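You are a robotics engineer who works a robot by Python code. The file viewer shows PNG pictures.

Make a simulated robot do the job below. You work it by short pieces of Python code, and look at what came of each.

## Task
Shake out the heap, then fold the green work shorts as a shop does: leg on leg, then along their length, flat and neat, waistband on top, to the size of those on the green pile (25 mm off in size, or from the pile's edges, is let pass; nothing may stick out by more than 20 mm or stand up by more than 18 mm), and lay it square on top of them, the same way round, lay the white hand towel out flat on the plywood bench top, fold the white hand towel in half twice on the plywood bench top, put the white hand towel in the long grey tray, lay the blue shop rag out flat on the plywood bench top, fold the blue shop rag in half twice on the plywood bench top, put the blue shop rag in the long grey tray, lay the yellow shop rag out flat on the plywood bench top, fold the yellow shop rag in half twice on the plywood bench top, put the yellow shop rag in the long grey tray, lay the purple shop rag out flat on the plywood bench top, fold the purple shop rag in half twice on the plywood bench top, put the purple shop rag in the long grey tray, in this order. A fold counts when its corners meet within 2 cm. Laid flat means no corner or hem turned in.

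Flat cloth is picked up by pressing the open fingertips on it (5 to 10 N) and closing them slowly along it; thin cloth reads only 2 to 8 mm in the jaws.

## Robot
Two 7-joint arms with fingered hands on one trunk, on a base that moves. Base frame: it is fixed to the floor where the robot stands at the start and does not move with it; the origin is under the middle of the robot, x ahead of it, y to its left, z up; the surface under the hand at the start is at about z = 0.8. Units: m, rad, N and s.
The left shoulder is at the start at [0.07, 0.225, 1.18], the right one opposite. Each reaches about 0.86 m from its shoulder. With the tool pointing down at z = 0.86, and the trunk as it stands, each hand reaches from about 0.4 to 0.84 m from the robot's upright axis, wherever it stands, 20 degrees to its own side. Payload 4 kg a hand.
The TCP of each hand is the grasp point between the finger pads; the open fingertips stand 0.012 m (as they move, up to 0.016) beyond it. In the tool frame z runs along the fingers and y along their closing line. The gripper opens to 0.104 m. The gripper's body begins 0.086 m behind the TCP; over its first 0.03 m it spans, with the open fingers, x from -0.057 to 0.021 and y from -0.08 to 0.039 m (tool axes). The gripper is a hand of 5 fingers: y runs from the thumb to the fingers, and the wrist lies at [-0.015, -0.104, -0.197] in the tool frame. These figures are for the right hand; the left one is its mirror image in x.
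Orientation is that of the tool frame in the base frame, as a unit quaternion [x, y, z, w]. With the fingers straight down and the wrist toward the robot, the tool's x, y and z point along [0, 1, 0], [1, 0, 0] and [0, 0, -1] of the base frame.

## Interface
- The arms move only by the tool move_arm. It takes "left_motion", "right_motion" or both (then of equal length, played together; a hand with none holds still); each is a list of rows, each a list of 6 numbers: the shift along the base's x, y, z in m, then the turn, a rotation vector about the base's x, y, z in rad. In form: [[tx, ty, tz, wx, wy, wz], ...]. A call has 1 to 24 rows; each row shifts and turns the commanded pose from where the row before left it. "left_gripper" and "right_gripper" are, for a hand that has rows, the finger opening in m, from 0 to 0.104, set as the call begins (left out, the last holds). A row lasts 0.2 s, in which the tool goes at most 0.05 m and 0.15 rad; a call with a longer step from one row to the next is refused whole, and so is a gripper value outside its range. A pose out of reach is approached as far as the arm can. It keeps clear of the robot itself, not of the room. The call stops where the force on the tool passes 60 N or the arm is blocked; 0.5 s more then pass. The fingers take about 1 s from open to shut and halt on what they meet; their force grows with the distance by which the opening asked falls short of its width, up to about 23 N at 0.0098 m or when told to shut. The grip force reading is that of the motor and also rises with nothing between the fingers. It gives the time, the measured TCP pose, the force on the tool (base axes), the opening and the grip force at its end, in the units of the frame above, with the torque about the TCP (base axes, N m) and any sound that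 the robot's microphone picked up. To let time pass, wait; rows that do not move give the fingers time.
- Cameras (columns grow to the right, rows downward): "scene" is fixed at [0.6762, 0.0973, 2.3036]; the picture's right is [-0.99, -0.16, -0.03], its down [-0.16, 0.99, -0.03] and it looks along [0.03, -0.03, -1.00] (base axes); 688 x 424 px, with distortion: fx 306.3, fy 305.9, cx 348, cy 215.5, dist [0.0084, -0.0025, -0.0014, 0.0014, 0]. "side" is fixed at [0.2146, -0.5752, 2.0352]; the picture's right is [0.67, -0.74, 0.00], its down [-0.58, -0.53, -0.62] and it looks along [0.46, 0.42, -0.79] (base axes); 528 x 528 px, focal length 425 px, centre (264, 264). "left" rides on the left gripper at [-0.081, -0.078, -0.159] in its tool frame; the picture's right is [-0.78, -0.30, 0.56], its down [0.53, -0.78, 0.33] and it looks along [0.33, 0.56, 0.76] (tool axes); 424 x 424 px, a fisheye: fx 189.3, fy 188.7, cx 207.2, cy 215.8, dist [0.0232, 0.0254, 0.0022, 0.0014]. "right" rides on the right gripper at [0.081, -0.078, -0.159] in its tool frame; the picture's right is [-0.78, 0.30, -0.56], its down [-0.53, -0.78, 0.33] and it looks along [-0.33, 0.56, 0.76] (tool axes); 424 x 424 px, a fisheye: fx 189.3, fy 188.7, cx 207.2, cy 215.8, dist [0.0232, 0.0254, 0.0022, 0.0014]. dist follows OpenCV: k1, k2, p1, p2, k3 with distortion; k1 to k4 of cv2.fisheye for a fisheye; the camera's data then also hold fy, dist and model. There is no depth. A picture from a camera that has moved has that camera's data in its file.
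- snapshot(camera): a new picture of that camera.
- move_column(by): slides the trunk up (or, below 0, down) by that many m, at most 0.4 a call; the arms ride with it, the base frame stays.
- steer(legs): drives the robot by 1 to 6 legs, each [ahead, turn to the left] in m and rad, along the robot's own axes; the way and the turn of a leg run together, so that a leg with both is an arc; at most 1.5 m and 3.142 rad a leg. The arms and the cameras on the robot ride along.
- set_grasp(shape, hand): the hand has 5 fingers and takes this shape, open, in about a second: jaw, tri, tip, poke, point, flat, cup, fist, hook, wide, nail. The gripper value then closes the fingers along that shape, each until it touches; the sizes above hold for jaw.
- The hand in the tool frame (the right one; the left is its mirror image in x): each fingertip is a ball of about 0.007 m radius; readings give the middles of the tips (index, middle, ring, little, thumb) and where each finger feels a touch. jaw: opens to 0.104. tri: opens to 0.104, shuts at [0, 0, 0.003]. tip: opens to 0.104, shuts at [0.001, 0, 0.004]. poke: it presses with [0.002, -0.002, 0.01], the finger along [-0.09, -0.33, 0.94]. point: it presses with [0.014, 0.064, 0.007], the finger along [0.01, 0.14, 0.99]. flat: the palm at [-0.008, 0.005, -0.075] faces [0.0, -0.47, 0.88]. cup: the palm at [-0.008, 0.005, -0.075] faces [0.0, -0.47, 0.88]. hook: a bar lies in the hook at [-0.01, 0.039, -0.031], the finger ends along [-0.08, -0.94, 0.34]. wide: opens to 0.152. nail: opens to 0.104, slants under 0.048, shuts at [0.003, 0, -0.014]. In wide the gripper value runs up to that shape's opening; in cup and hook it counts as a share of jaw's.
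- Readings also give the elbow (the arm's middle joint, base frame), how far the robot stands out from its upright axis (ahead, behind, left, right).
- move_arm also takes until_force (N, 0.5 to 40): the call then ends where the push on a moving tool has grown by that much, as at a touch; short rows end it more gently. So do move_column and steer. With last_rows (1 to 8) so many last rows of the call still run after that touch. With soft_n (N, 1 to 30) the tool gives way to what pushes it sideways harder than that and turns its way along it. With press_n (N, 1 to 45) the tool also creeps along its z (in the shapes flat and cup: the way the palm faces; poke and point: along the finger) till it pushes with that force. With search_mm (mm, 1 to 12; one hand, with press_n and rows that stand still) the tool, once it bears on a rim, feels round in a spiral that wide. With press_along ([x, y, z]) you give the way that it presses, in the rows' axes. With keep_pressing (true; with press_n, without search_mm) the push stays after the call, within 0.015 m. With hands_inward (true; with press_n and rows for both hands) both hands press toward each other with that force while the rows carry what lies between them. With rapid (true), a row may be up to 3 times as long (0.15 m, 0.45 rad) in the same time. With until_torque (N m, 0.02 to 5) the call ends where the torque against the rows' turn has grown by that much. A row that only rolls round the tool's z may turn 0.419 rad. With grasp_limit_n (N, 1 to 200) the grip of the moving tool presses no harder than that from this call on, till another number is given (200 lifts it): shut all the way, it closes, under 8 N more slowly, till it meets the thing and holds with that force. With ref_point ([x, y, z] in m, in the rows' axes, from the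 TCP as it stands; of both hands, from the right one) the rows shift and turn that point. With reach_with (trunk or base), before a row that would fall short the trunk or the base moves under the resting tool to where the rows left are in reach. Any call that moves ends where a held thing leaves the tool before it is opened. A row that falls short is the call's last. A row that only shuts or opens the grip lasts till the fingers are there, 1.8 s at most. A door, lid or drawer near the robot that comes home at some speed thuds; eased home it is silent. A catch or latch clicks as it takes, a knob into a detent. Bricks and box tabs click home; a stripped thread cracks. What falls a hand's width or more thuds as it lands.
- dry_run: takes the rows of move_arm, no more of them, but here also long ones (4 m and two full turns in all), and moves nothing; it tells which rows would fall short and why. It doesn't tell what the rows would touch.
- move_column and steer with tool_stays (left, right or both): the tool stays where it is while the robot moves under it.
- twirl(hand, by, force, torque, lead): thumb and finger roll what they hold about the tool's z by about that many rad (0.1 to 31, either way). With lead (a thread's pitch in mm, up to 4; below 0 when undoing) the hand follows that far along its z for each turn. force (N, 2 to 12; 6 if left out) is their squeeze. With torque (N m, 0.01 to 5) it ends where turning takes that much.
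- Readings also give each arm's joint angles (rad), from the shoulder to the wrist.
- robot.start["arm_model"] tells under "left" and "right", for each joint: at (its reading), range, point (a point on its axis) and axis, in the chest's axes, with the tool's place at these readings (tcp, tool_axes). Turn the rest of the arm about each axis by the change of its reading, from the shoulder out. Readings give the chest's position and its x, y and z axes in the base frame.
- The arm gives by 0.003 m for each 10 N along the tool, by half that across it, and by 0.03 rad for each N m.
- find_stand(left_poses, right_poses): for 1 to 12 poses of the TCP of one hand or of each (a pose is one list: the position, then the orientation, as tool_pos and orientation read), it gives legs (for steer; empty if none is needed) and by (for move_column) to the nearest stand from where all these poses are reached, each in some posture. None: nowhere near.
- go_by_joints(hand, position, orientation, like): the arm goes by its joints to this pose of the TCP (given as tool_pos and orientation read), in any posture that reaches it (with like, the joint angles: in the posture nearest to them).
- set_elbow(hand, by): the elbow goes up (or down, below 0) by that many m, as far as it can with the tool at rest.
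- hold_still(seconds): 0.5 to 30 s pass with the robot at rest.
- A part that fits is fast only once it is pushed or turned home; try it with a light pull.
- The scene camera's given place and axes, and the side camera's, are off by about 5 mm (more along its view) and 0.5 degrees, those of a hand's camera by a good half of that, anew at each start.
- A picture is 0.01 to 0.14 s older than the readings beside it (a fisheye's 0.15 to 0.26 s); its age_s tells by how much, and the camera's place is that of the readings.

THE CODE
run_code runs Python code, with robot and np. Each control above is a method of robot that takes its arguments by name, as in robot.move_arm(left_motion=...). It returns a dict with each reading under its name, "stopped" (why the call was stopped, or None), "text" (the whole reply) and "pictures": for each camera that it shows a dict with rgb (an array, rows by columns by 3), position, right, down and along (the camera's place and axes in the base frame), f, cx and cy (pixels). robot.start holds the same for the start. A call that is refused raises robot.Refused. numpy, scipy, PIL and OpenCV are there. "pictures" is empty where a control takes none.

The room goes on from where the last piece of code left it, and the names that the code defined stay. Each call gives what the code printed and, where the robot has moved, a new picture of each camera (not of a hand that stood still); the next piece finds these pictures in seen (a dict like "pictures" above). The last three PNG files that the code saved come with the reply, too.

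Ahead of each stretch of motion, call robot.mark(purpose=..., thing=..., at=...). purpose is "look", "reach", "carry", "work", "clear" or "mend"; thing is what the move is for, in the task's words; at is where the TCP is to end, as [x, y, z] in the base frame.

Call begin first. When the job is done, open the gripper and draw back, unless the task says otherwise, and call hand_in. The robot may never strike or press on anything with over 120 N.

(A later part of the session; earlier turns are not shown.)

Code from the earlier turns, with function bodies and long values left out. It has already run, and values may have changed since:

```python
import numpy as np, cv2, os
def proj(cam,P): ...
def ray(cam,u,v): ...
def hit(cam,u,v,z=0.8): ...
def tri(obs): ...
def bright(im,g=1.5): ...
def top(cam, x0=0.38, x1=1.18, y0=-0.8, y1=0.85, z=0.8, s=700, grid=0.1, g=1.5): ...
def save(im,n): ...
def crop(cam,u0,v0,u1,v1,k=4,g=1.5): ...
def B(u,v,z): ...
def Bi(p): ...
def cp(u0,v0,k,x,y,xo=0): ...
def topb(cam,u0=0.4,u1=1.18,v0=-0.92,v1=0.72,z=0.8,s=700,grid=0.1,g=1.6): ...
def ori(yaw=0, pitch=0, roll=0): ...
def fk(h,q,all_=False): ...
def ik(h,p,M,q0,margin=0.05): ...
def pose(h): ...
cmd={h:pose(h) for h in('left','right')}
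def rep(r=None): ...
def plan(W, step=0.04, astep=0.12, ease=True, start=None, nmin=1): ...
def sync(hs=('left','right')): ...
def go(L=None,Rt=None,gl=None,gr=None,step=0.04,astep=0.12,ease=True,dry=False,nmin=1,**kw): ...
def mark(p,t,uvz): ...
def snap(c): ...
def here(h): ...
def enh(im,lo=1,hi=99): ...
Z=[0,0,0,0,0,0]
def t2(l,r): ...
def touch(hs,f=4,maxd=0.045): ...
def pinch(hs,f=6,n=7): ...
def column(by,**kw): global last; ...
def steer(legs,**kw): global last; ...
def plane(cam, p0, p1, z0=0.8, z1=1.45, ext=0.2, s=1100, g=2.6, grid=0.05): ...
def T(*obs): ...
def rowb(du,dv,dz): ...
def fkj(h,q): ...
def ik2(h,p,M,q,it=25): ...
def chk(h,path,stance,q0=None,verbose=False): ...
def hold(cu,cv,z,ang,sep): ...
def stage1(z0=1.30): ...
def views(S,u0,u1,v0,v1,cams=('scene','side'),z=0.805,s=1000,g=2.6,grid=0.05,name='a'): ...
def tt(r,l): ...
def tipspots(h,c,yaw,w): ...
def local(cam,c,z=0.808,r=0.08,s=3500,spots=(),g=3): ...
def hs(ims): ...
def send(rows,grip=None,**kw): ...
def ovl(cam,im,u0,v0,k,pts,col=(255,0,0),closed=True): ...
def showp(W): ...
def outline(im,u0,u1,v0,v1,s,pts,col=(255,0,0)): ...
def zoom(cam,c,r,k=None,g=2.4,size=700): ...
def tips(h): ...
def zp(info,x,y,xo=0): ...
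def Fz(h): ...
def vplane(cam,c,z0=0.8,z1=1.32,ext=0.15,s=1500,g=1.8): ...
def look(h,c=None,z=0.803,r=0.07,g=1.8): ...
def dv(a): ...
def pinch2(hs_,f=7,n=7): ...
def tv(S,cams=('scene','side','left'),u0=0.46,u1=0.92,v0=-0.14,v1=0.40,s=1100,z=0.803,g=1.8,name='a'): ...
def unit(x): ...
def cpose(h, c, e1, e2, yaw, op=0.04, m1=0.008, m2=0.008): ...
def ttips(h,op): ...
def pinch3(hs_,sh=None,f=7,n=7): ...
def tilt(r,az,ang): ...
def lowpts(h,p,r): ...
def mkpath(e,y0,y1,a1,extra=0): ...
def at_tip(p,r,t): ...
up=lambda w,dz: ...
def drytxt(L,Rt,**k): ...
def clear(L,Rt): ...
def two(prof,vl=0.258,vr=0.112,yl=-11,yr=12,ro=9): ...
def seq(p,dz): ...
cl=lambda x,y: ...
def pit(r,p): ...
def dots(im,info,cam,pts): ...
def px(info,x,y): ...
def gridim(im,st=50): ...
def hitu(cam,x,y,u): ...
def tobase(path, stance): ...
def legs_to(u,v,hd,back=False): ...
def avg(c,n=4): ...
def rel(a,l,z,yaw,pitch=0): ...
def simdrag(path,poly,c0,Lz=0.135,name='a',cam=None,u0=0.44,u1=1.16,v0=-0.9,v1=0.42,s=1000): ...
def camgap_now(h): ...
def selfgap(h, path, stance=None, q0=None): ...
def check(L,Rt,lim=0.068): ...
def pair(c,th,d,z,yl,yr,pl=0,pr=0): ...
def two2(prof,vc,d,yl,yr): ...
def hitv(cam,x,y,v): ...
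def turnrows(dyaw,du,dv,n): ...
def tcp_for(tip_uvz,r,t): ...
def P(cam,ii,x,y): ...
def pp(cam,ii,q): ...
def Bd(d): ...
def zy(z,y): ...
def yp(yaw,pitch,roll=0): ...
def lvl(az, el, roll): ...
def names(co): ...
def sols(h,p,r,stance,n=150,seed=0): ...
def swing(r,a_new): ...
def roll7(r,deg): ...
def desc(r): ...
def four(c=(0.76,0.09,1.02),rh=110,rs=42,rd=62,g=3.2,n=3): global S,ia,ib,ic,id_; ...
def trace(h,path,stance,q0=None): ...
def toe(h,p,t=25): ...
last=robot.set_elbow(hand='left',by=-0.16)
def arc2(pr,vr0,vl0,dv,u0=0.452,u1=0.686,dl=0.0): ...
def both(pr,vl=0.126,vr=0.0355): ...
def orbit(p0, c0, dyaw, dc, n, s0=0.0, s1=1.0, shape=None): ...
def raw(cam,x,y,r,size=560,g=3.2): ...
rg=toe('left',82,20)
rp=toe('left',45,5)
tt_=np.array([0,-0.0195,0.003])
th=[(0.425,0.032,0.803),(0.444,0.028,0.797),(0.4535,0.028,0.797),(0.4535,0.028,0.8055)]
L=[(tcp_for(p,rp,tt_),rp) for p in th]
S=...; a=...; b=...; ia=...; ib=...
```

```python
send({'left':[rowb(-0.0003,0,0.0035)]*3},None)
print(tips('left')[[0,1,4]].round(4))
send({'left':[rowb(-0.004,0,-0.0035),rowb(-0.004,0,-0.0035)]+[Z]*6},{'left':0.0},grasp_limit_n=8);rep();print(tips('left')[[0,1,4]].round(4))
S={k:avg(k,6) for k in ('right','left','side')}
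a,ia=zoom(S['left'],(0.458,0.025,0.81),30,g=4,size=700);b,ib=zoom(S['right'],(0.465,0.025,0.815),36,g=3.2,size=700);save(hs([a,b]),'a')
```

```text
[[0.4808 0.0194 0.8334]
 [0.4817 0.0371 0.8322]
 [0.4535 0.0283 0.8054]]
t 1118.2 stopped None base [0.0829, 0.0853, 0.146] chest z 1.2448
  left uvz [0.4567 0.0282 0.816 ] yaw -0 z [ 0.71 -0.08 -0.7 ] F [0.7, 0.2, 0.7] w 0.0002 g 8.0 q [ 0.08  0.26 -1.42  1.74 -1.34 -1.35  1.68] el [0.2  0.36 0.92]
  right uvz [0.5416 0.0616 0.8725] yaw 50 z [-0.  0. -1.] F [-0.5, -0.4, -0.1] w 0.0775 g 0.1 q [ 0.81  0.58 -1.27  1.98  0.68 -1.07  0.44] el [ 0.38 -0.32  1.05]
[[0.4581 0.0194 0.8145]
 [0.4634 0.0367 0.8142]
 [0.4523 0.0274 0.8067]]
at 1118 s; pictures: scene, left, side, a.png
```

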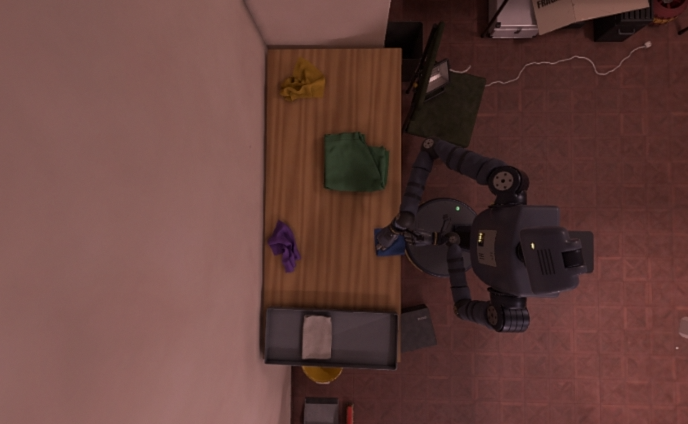

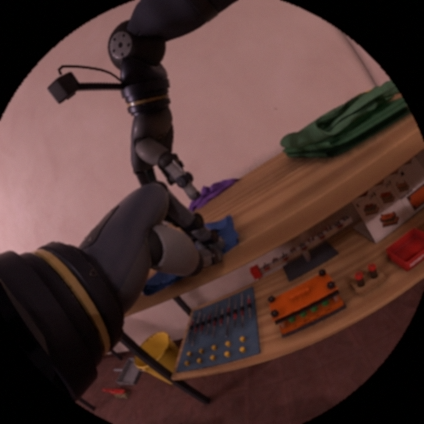

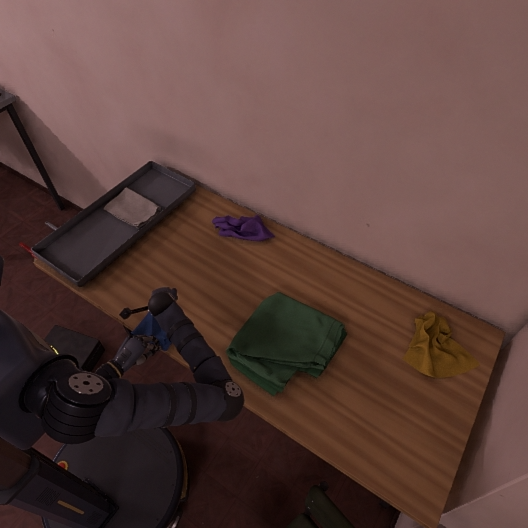

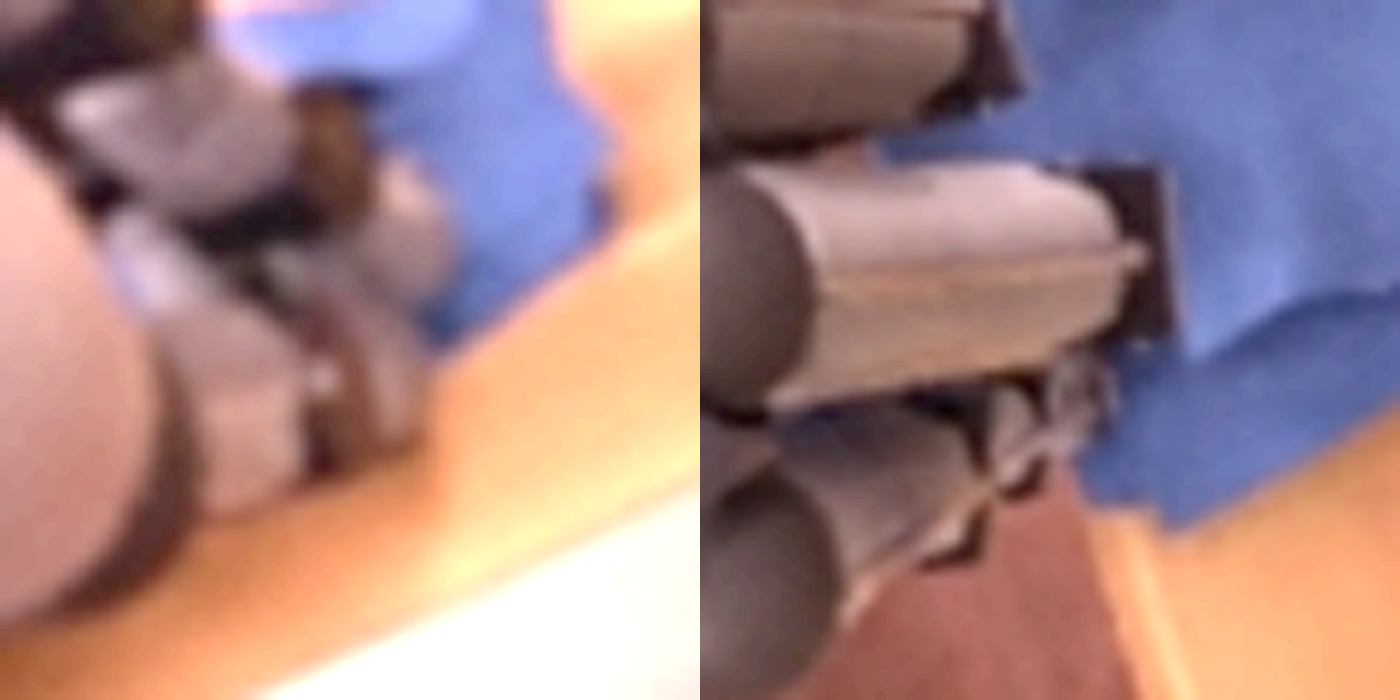

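```python
go([((0.462,0.028,0.838),rp)],None,step=0.008);rep()
S={k:avg(k,6) for k in ('right','left','side')}
a,ia=zoom(S['left'],(0.468,0.03,0.82),40,g=4,size=700);b,ib=zoom(S['right'],(0.475,0.03,0.815),44,g=3.2,size=700);save(hs([a,b]),'a')
```

```text
t 1119.4 stopped None base [0.0829, 0.0853, 0.146] chest z 1.2448
  left uvz [0.4635 0.0267 0.8364] yaw 0 z [ 0.71 -0.08 -0.7 ] F [-1.0, -0.6, 0.7] w 0.0002 g 8.2 q [ 0.08  0.27 -1.4   1.81 -1.31 -1.35  1.61] el [0.2  0.37 0.92]
  right uvz [0.5417 0.0615 0.8724] yaw 50 z [-0.  0. -1.] F [0.1, 0.4, -0.9] w 0.0775 g 0.0 q [ 0.81  0.58 -1.27  1.98  0.68 -1.07  0.44] el [ 0.38 -0.32  1.05]
at 1119 s; pictures: scene, left, side, a.png
```

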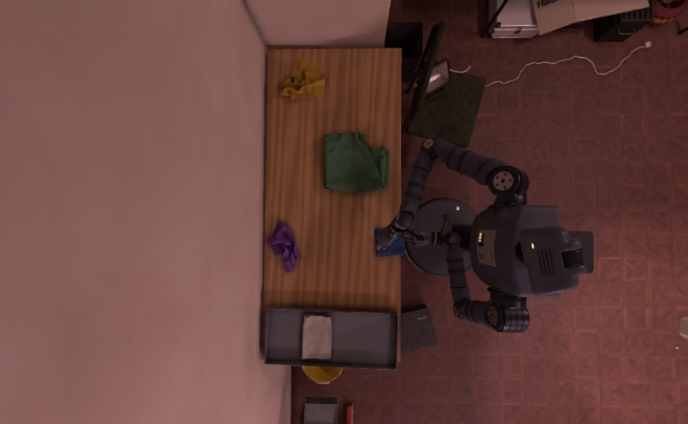

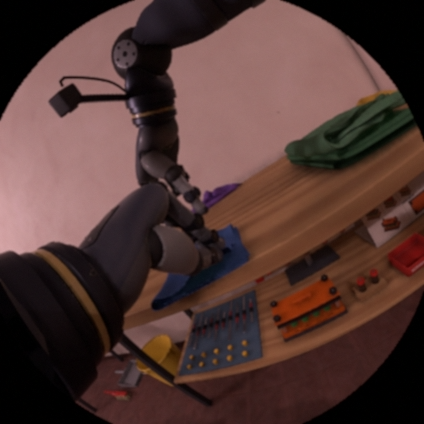

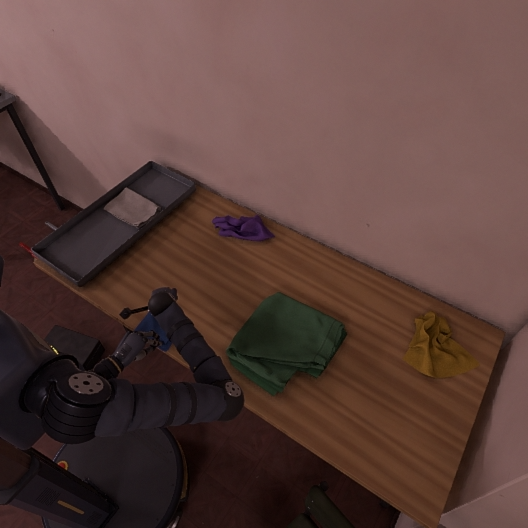

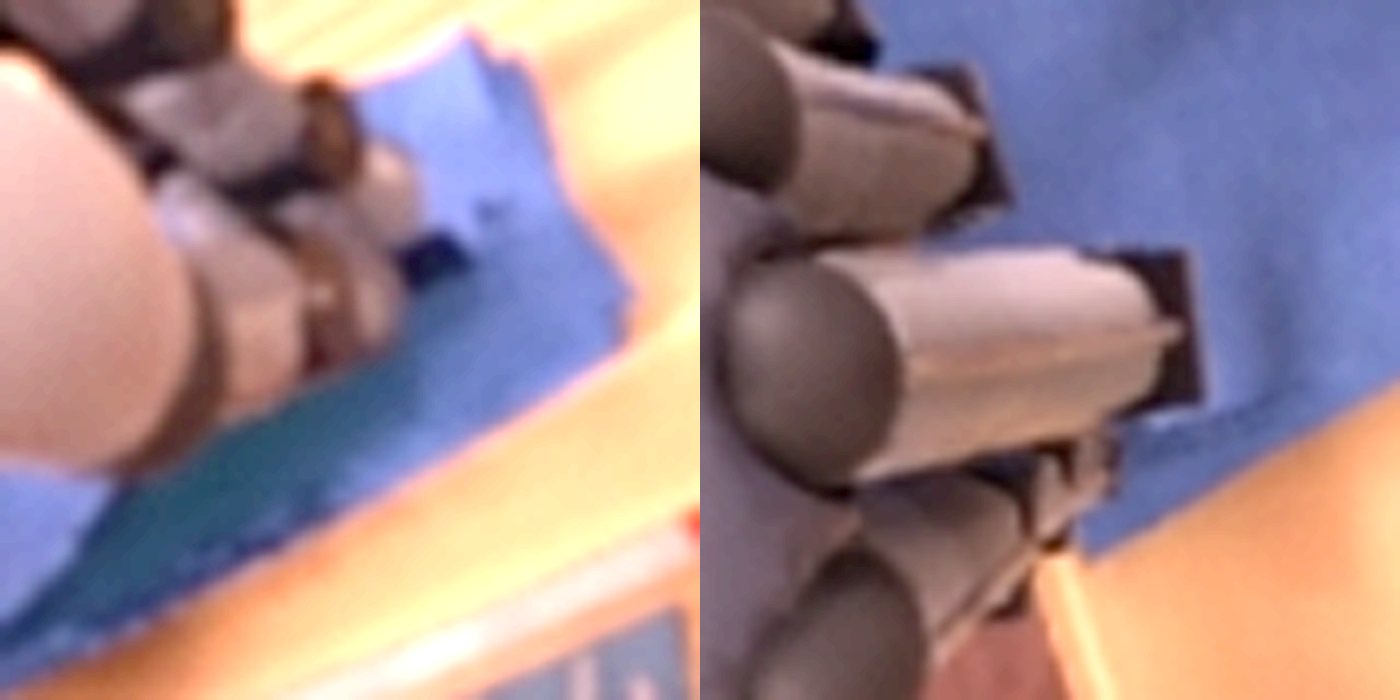

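```python
L=[((0.474,0.027,0.856),rp),((0.474,0.018,0.850),rp),((0.470,0.014,0.835),rp)]
rr=cmd['right'][1]
Rt=[((0.57,0.03,0.885),rr),((0.585,0.0,0.89),rr),((0.59,-0.01,0.89),rr)]
if check(L,Rt):
    mark('mend','blue shop rag',(0.468,0.014,0.825))
    go(L,Rt,step=0.012,nmin=9);rep()
S={k:avg(k,6) for k in ('right','left','side','scene')}
a,ia=zoom(S['left'],(0.468,0.02,0.815),44,g=4,size=700);b,ib=zoom(S['right'],(0.50,0.05,0.81),70,g=3.2,size=700);save(hs([a,b]),'a')
tv(S,cams=('scene','side','right'),u0=0.42,u1=0.63,v0=-0.04,v1=0.17,s=2600,name='c',z=0.806)
```

```text
every row is in reach | left cam/forearm [0.107, 0.107, 0.107] | right cam/forearm [0.107, 0.107, 0.107] | hands 0.036
t 1121.7 stopped None base [0.0829, 0.0853, 0.146] chest z 1.244
  left uvz [0.4671 0.0164 0.8363] yaw -0 z [ 0.71 -0.08 -0.7 ] F [-0.3, 0.2, 0.5] w 0.0002 g 8.5 q [ 0.1   0.23 -1.41  1.78 -1.3  -1.35  1.61] el [0.21 0.35 0.92]
  right uvz [ 0.5888 -0.0088  0.8911] yaw 50 z [-0.  0. -1.] F [-0.6, 0.4, 0.2] w 0.0775 g 0.0 q [ 0.88  0.73 -1.2   1.91  0.93 -0.98  0.22] el [ 0.37 -0.36  1.08]
at 1122 s; pictures: scene, right, left, side, a.png, c.png
```

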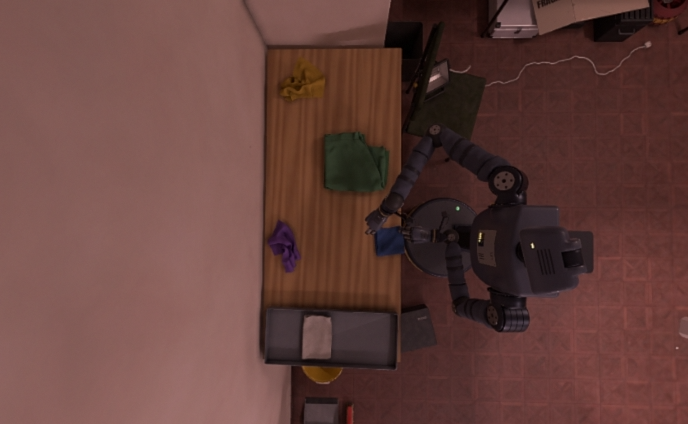

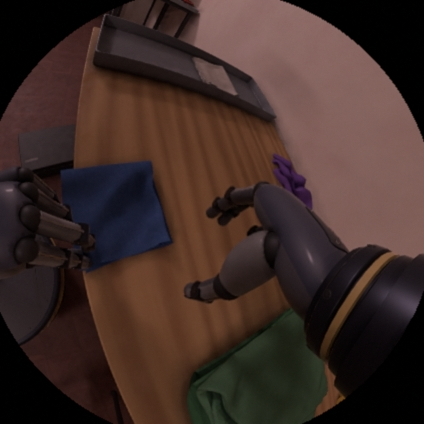

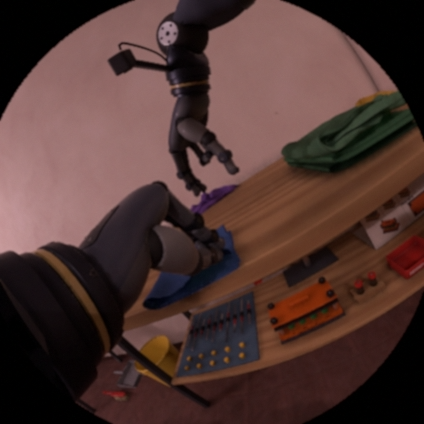

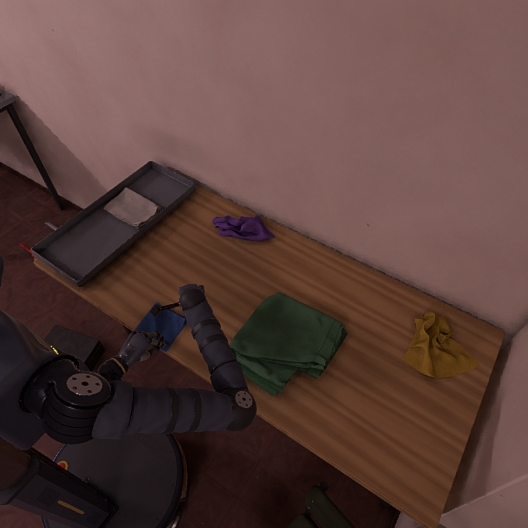

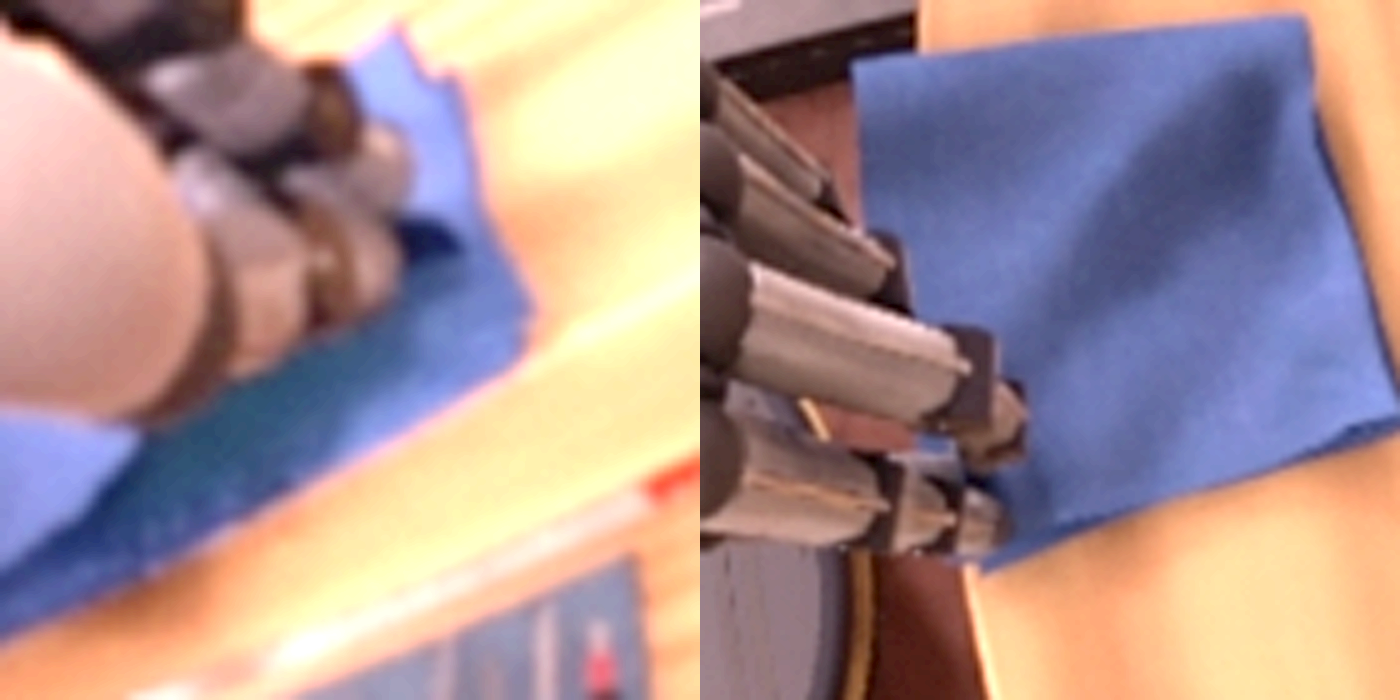

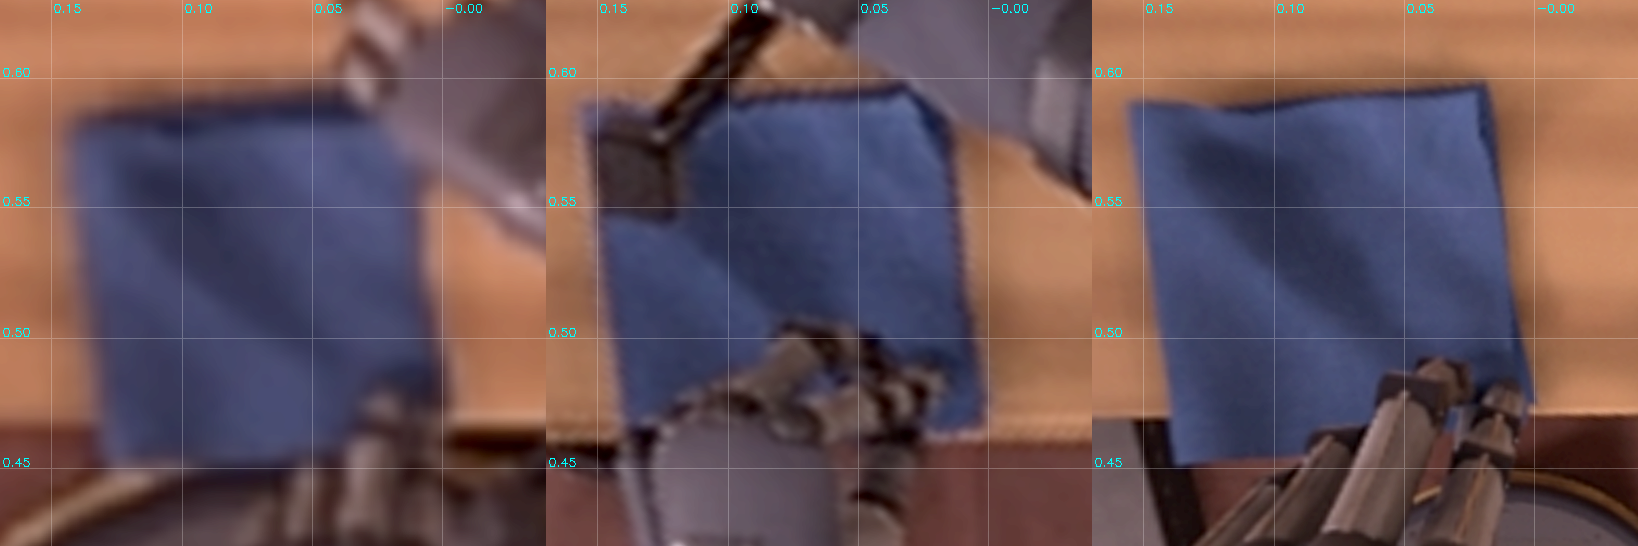

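```python
go([((0.469,0.0155,0.826),rp)],None,step=0.006)
mark('clear','blue shop rag',(0.42,0.04,0.835))
send({'left':[rowb(0.001,0,0.001)]*2+[Z]},{'left':0.016})
go([((0.452,0.018,0.832),rp),((0.415,0.04,0.835),toe('left',65,15))],None,step=0.015);rep()
S={k:avg(k,8) for k in ('right','left','side','scene')}
a,ia=zoom(S['left'],(0.465,0.02,0.81),34,g=4,size=700);b,ib=zoom(S['right'],(0.472,0.012,0.81),24,g=3.2,size=700);save(hs([a,b]),'a')
tv(S,cams=('scene','side','right'),u0=0.42,u1=0.63,v0=-0.04,v1=0.17,s=2600,name='c',z=0.806)
```

```text
t 1125.2 stopped None base [0.0829, 0.0853, 0.146] chest z 1.244
  left uvz [0.4152 0.0378 0.8339] yaw -0 z [ 0.88 -0.26 -0.4 ] F [-0.6, -0.7, 0.5] w 0.0179 g 0.1 q [ 0.09  0.36 -1.59  1.63 -1.76 -1.43  2.03] el [0.2  0.4  0.93]
  right uvz [ 0.5888 -0.0087  0.891 ] yaw 50 z [-0.  0. -1.] F [0.5, -0.2, 0.4] w 0.0775 g 0.0 q [ 0.88  0.73 -1.2   1.91  0.93 -0.98  0.22] el [ 0.37 -0.36  1.08]
at 1125 s; pictures: scene, left, side, a.png, c.png
```

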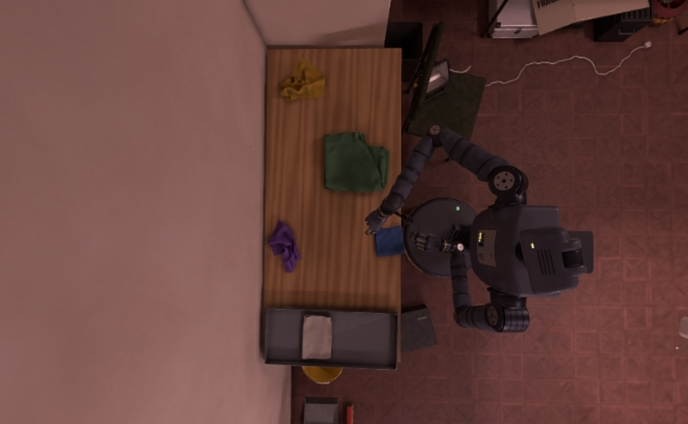

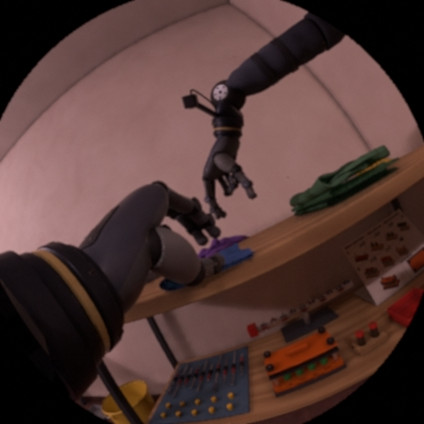

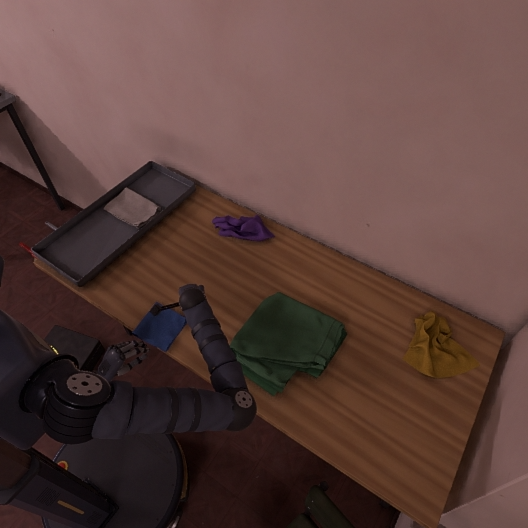

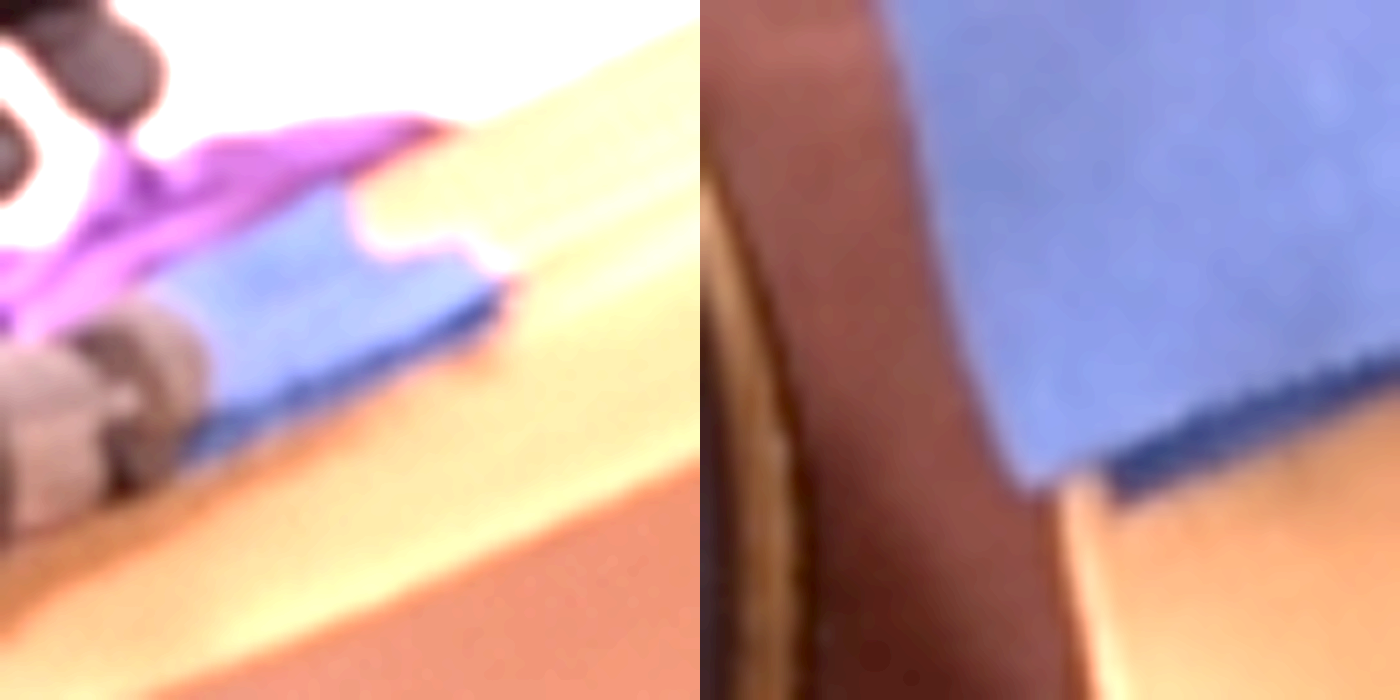

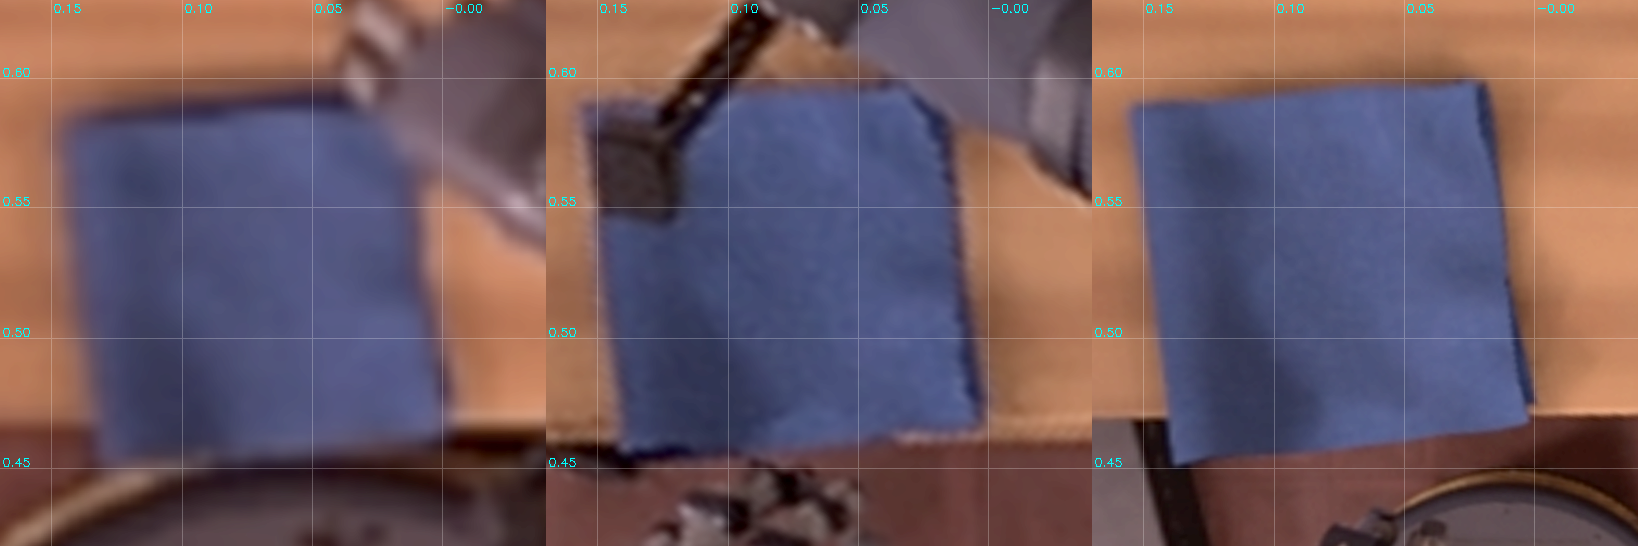

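```python
p0=(0.528,0.066)
Rt=[((0.55,0.04,0.87),ori(20,1)),((p0[0],p0[1],0.835),ori(2,1)),((p0[0],p0[1],0.818),ori(0,1))]
L=[((0.41,0.06,0.825),toe('left',74,12)),((0.405,0.09,0.815),toe('left',80,8)),((0.405,0.10,0.812),toe('left',80,8))]
rows,pts=orbit(p0,(0.527,0.074),91,(0.028,0.02),18,shape=lambda k:min(1,k*2.2))
RT=[((q[0],q[1],0.815),ori(a,1)) for q,a in pts[5::6]]
if check(L+[L[-1]]*3,Rt+RT):
    mark('work','blue shop rag',(0.55,0.09,0.815))
    go(L,Rt,gl=0.04,gr=0.056,step=0.025)
    send({'right':[Z]*5},press_n=2.5);print(tips('right')[[0,1,4]].round(4),last['right_mean force'])
    send({'right':rows},press_n=2.5);rep()
S={k:avg(k,4) for k in ('right','side','scene')}
tv(S,cams=('scene','side','right'),u0=0.44,u1=0.66,v0=-0.02,v1=0.20,s=2500,name='c',z=0.806)
```

```text
every row is in reach | left cam/forearm [0.107, 0.107, 0.107, 0.107, 0.107, 0.107] | right cam/forearm [0.107, 0.107, 0.107, 0.107, 0.107, 0.105] | hands 0.064
[[0.5625 0.0768 0.8109]
 [0.5629 0.0583 0.8104]
 [0.4918 0.0665 0.8103]] [-0.35, 0.01, 0.47]
t 1133.0 stopped None base [0.0829, 0.0853, 0.146] chest z 1.2447
  left uvz [0.4056 0.099  0.8111] yaw 1 z [ 0.98 -0.14 -0.17] F [-0.2, -0.1, 0.2] w 0.0397 g 0.0 q [ 0.07  0.35 -1.59  1.34 -1.97 -1.72  2.18] el [0.19 0.39 0.93]
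  right uvz [0.562  0.0969 0.8137] yaw 91 z [-0.    0.01 -1.  ] F [1.0, -0.8, 0.7] w 0.0516 g 5.0 q [ 1.02  0.42 -1.52  1.5   1.49 -0.8  -0.68] el [ 0.43 -0.27  1.08]
at 1134 s; pictures: scene, right, left, side, c.png
```

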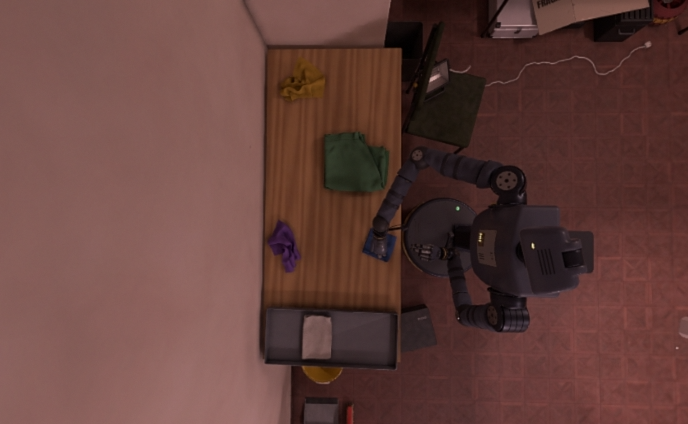

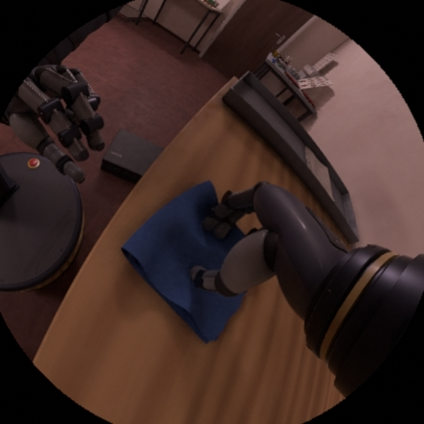

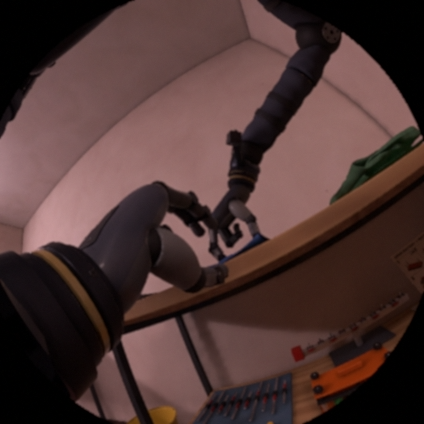

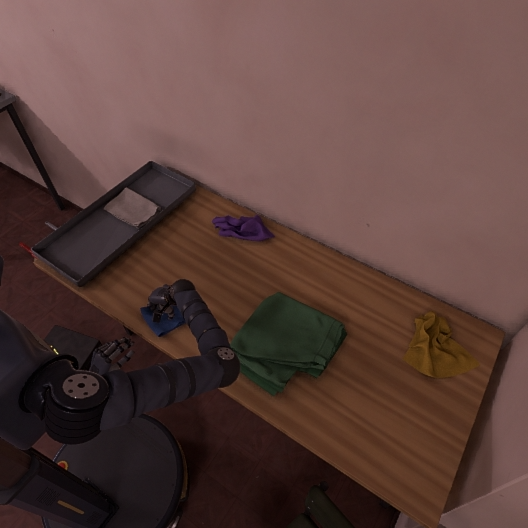

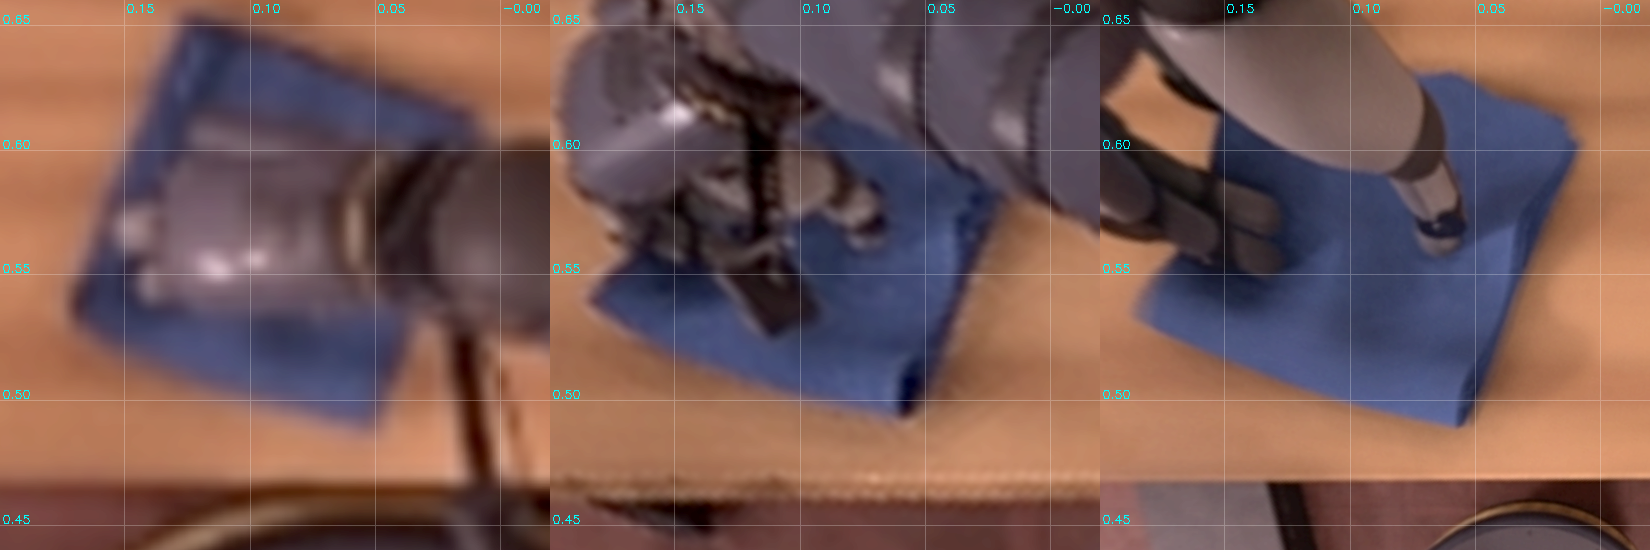

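```python
send({'right':[Z]*2},press_n=3)
send({'right':turnrows(22,-0.047,0.003,12)},press_n=3);rep()
S={k:avg(k,4) for k in ('right','side','scene','left')}
tv(S,cams=('scene','side','right'),u0=0.42,u1=0.64,v0=-0.02,v1=0.20,s=2500,name='c',z=0.806)
```

```text
t 1137.3 stopped None base [0.0829, 0.0853, 0.146] chest z 1.2447
  left uvz [0.4057 0.0992 0.8111] yaw 1 z [ 0.98 -0.13 -0.17] F [-0.6, -0.4, -0.6] w 0.0397 g 0.2 q [ 0.07  0.35 -1.59  1.34 -1.97 -1.72  2.18] el [0.19 0.39 0.93]
  right uvz [0.5146 0.1005 0.8131] yaw 114 z [-0.01  0.01 -1.  ] F [1.3, 0.2, 2.1] w 0.0412 g 0.2 q [ 1.01  0.39 -1.52  1.5   1.64 -0.98 -1.07] el [ 0.43 -0.26  1.08]
at 1137 s; pictures: scene, right, side, c.png
```

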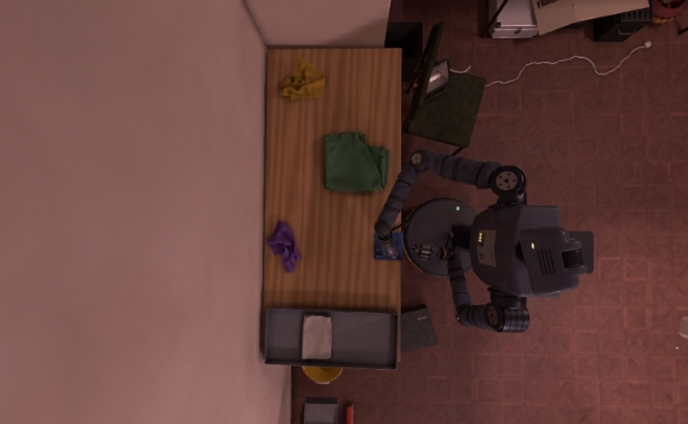

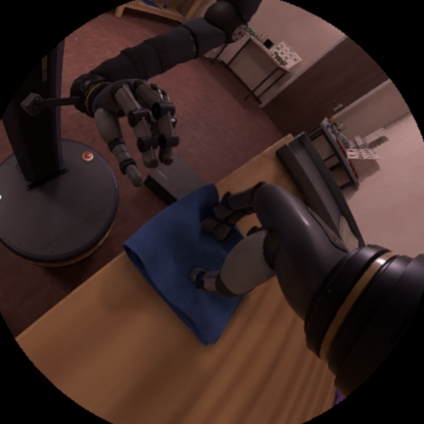

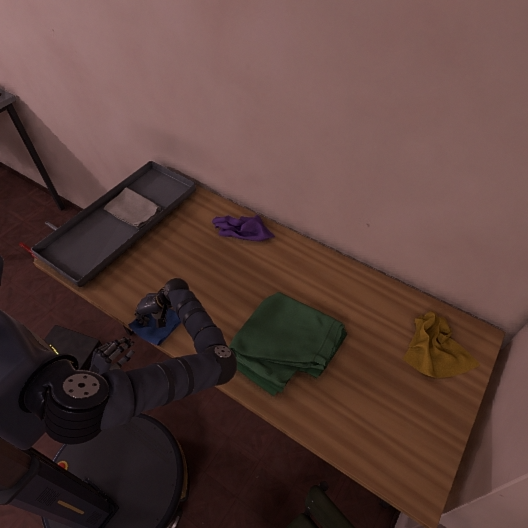

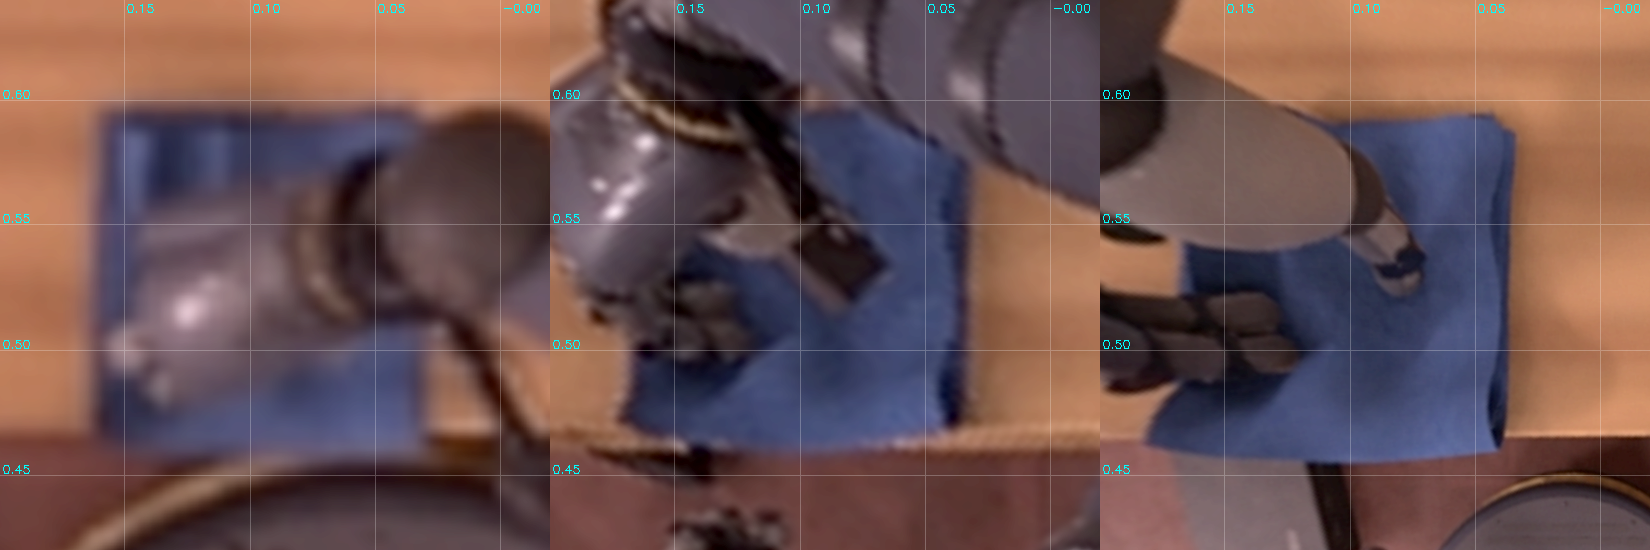

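```python
rc=toe('left',80,5)
L=[((0.453,0.096,0.812),rc)]
if check(L,None):
    mark('reach','blue shop rag',(0.453,0.096,0.808))
    go(L,None,step=0.02);print(tips('left')[[0,1,4]].round(4))
    send({'right':turnrows(0,-0.023,0,5)},press_n=2.5)
    S={k:avg(k,3) for k in ('right','left')}
    a,ia=zoom(S['left'],(0.45,0.09,0.805),60,g=4,size=700);b,ib=zoom(S['right'],(0.48,0.09,0.81),90,g=3.2,size=700);save(hs([a,b]),'a')
    rep()
```

```text
every row is in reach | left cam/forearm [0.107] | hands 0.022
[[0.4609 0.0853 0.8388]
 [0.4628 0.1037 0.8388]
 [0.4518 0.0941 0.7848]]
t 1140.1 stopped None base [0.0829, 0.0853, 0.146] chest z 1.2447
  left uvz [0.4532 0.0947 0.8123] yaw 1 z [ 0.98 -0.09 -0.17] F [-0.8, -1.0, 0.5] w 0.0397 g 0.0 q [ 0.13  0.3  -1.53  1.29 -1.91 -1.67  2.18] el [0.21 0.38 0.93]
  right uvz [0.4915 0.1002 0.8131] yaw 113 z [-0.01  0.01 -1.  ] F [0.5, -0.8, 3.2] w 0.0411 g 0.9 q [ 1.    0.42 -1.54  1.59  1.59 -0.96 -1.  ] el [ 0.43 -0.27  1.07]
at 1140 s; pictures: scene, right, left, side, a.png
```

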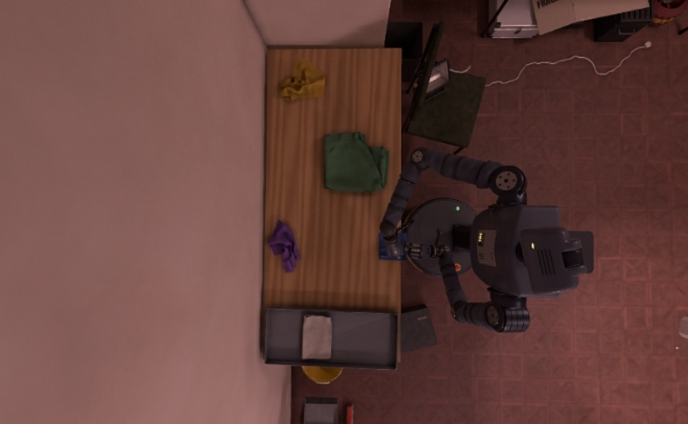

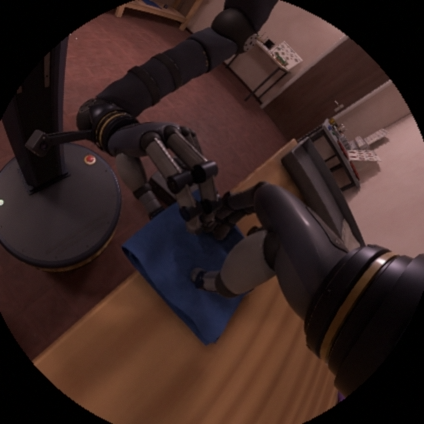

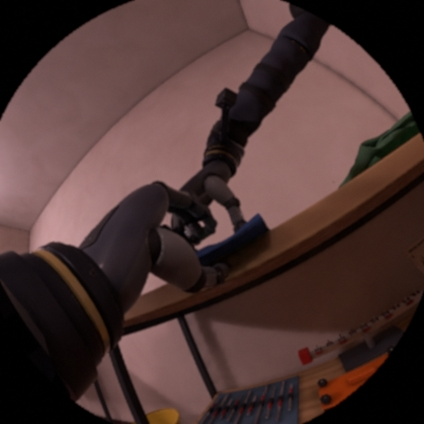

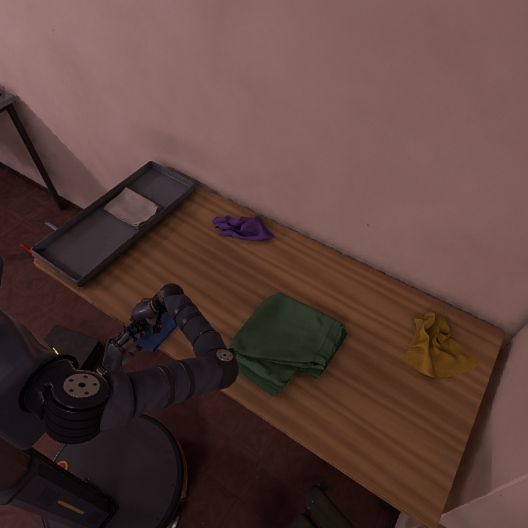

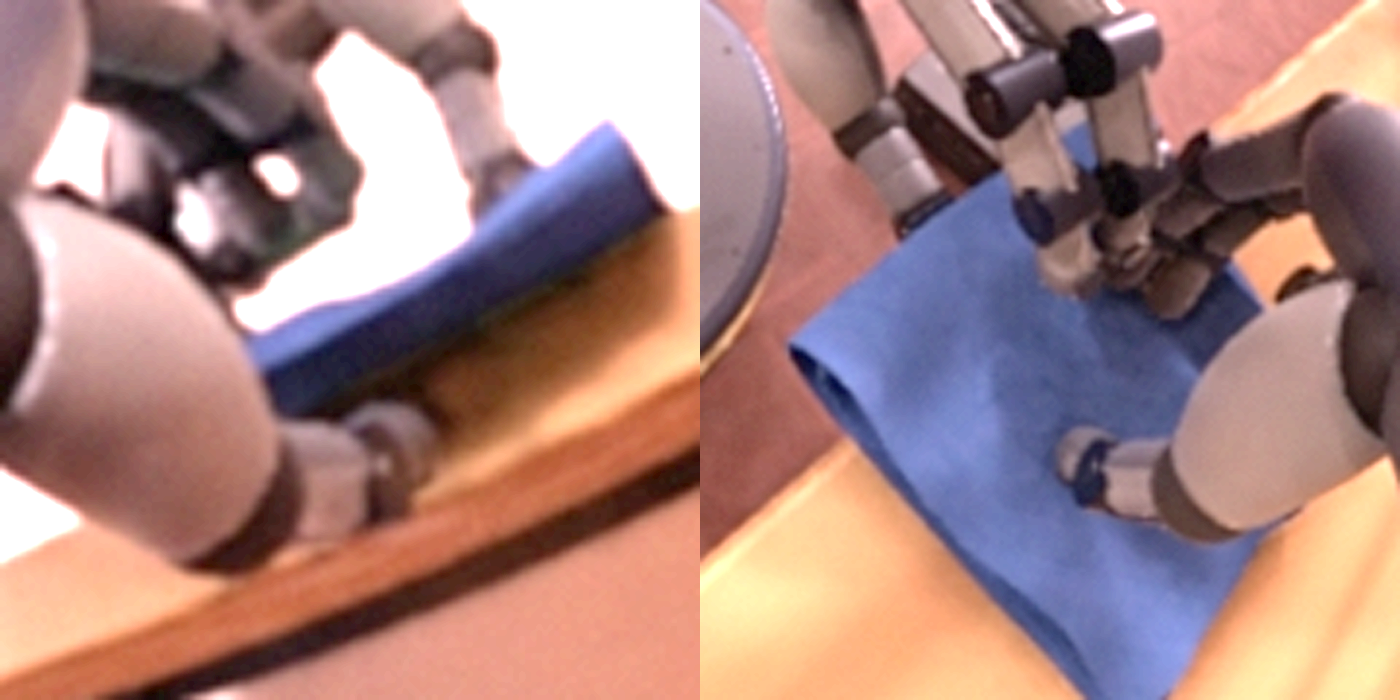

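```python
send({'left':[rowb(-0.0005,0,-0.001)]*3+[Z]*6},{'left':0.0},grasp_limit_n=8);print(tips('left')[[0,1,4]].round(4),last['left_finger_force'])
p=Bi(pose('right')[0]);rr=cmd['right'][1]
Rt=[((p[0]+0.003,p[1],0.835),rr),((0.55,0.06,0.89),ori(80,0)),((0.62,-0.02,0.93),ori(30,0))]
if check(None,Rt):
    mark('clear','blue shop rag',Rt[-1][0]);go(None,Rt[:1],step=0.015);go(None,Rt[1:],gr=0.04,astep=0.14);rep()
S={k:avg(k,6) for k in ('right','side','scene')}
tv(S,cams=('scene','side','right'),u0=0.42,u1=0.64,v0=-0.02,v1=0.20,s=2500,name='c',z=0.806)
b,ib=zoom(S['right'],(0.565,0.09,0.81),60,g=3.2,size=800);save(b,'a')
```

```text
[[0.4553 0.086  0.8107]
 [0.4576 0.1037 0.8118]
 [0.4527 0.0948 0.7982]] 7.6
every row is in reach | right cam/forearm [0.097, 0.101, 0.107] | hands 0.005
at 1144 s; pictures: scene, left, side, c.png, a.png
```

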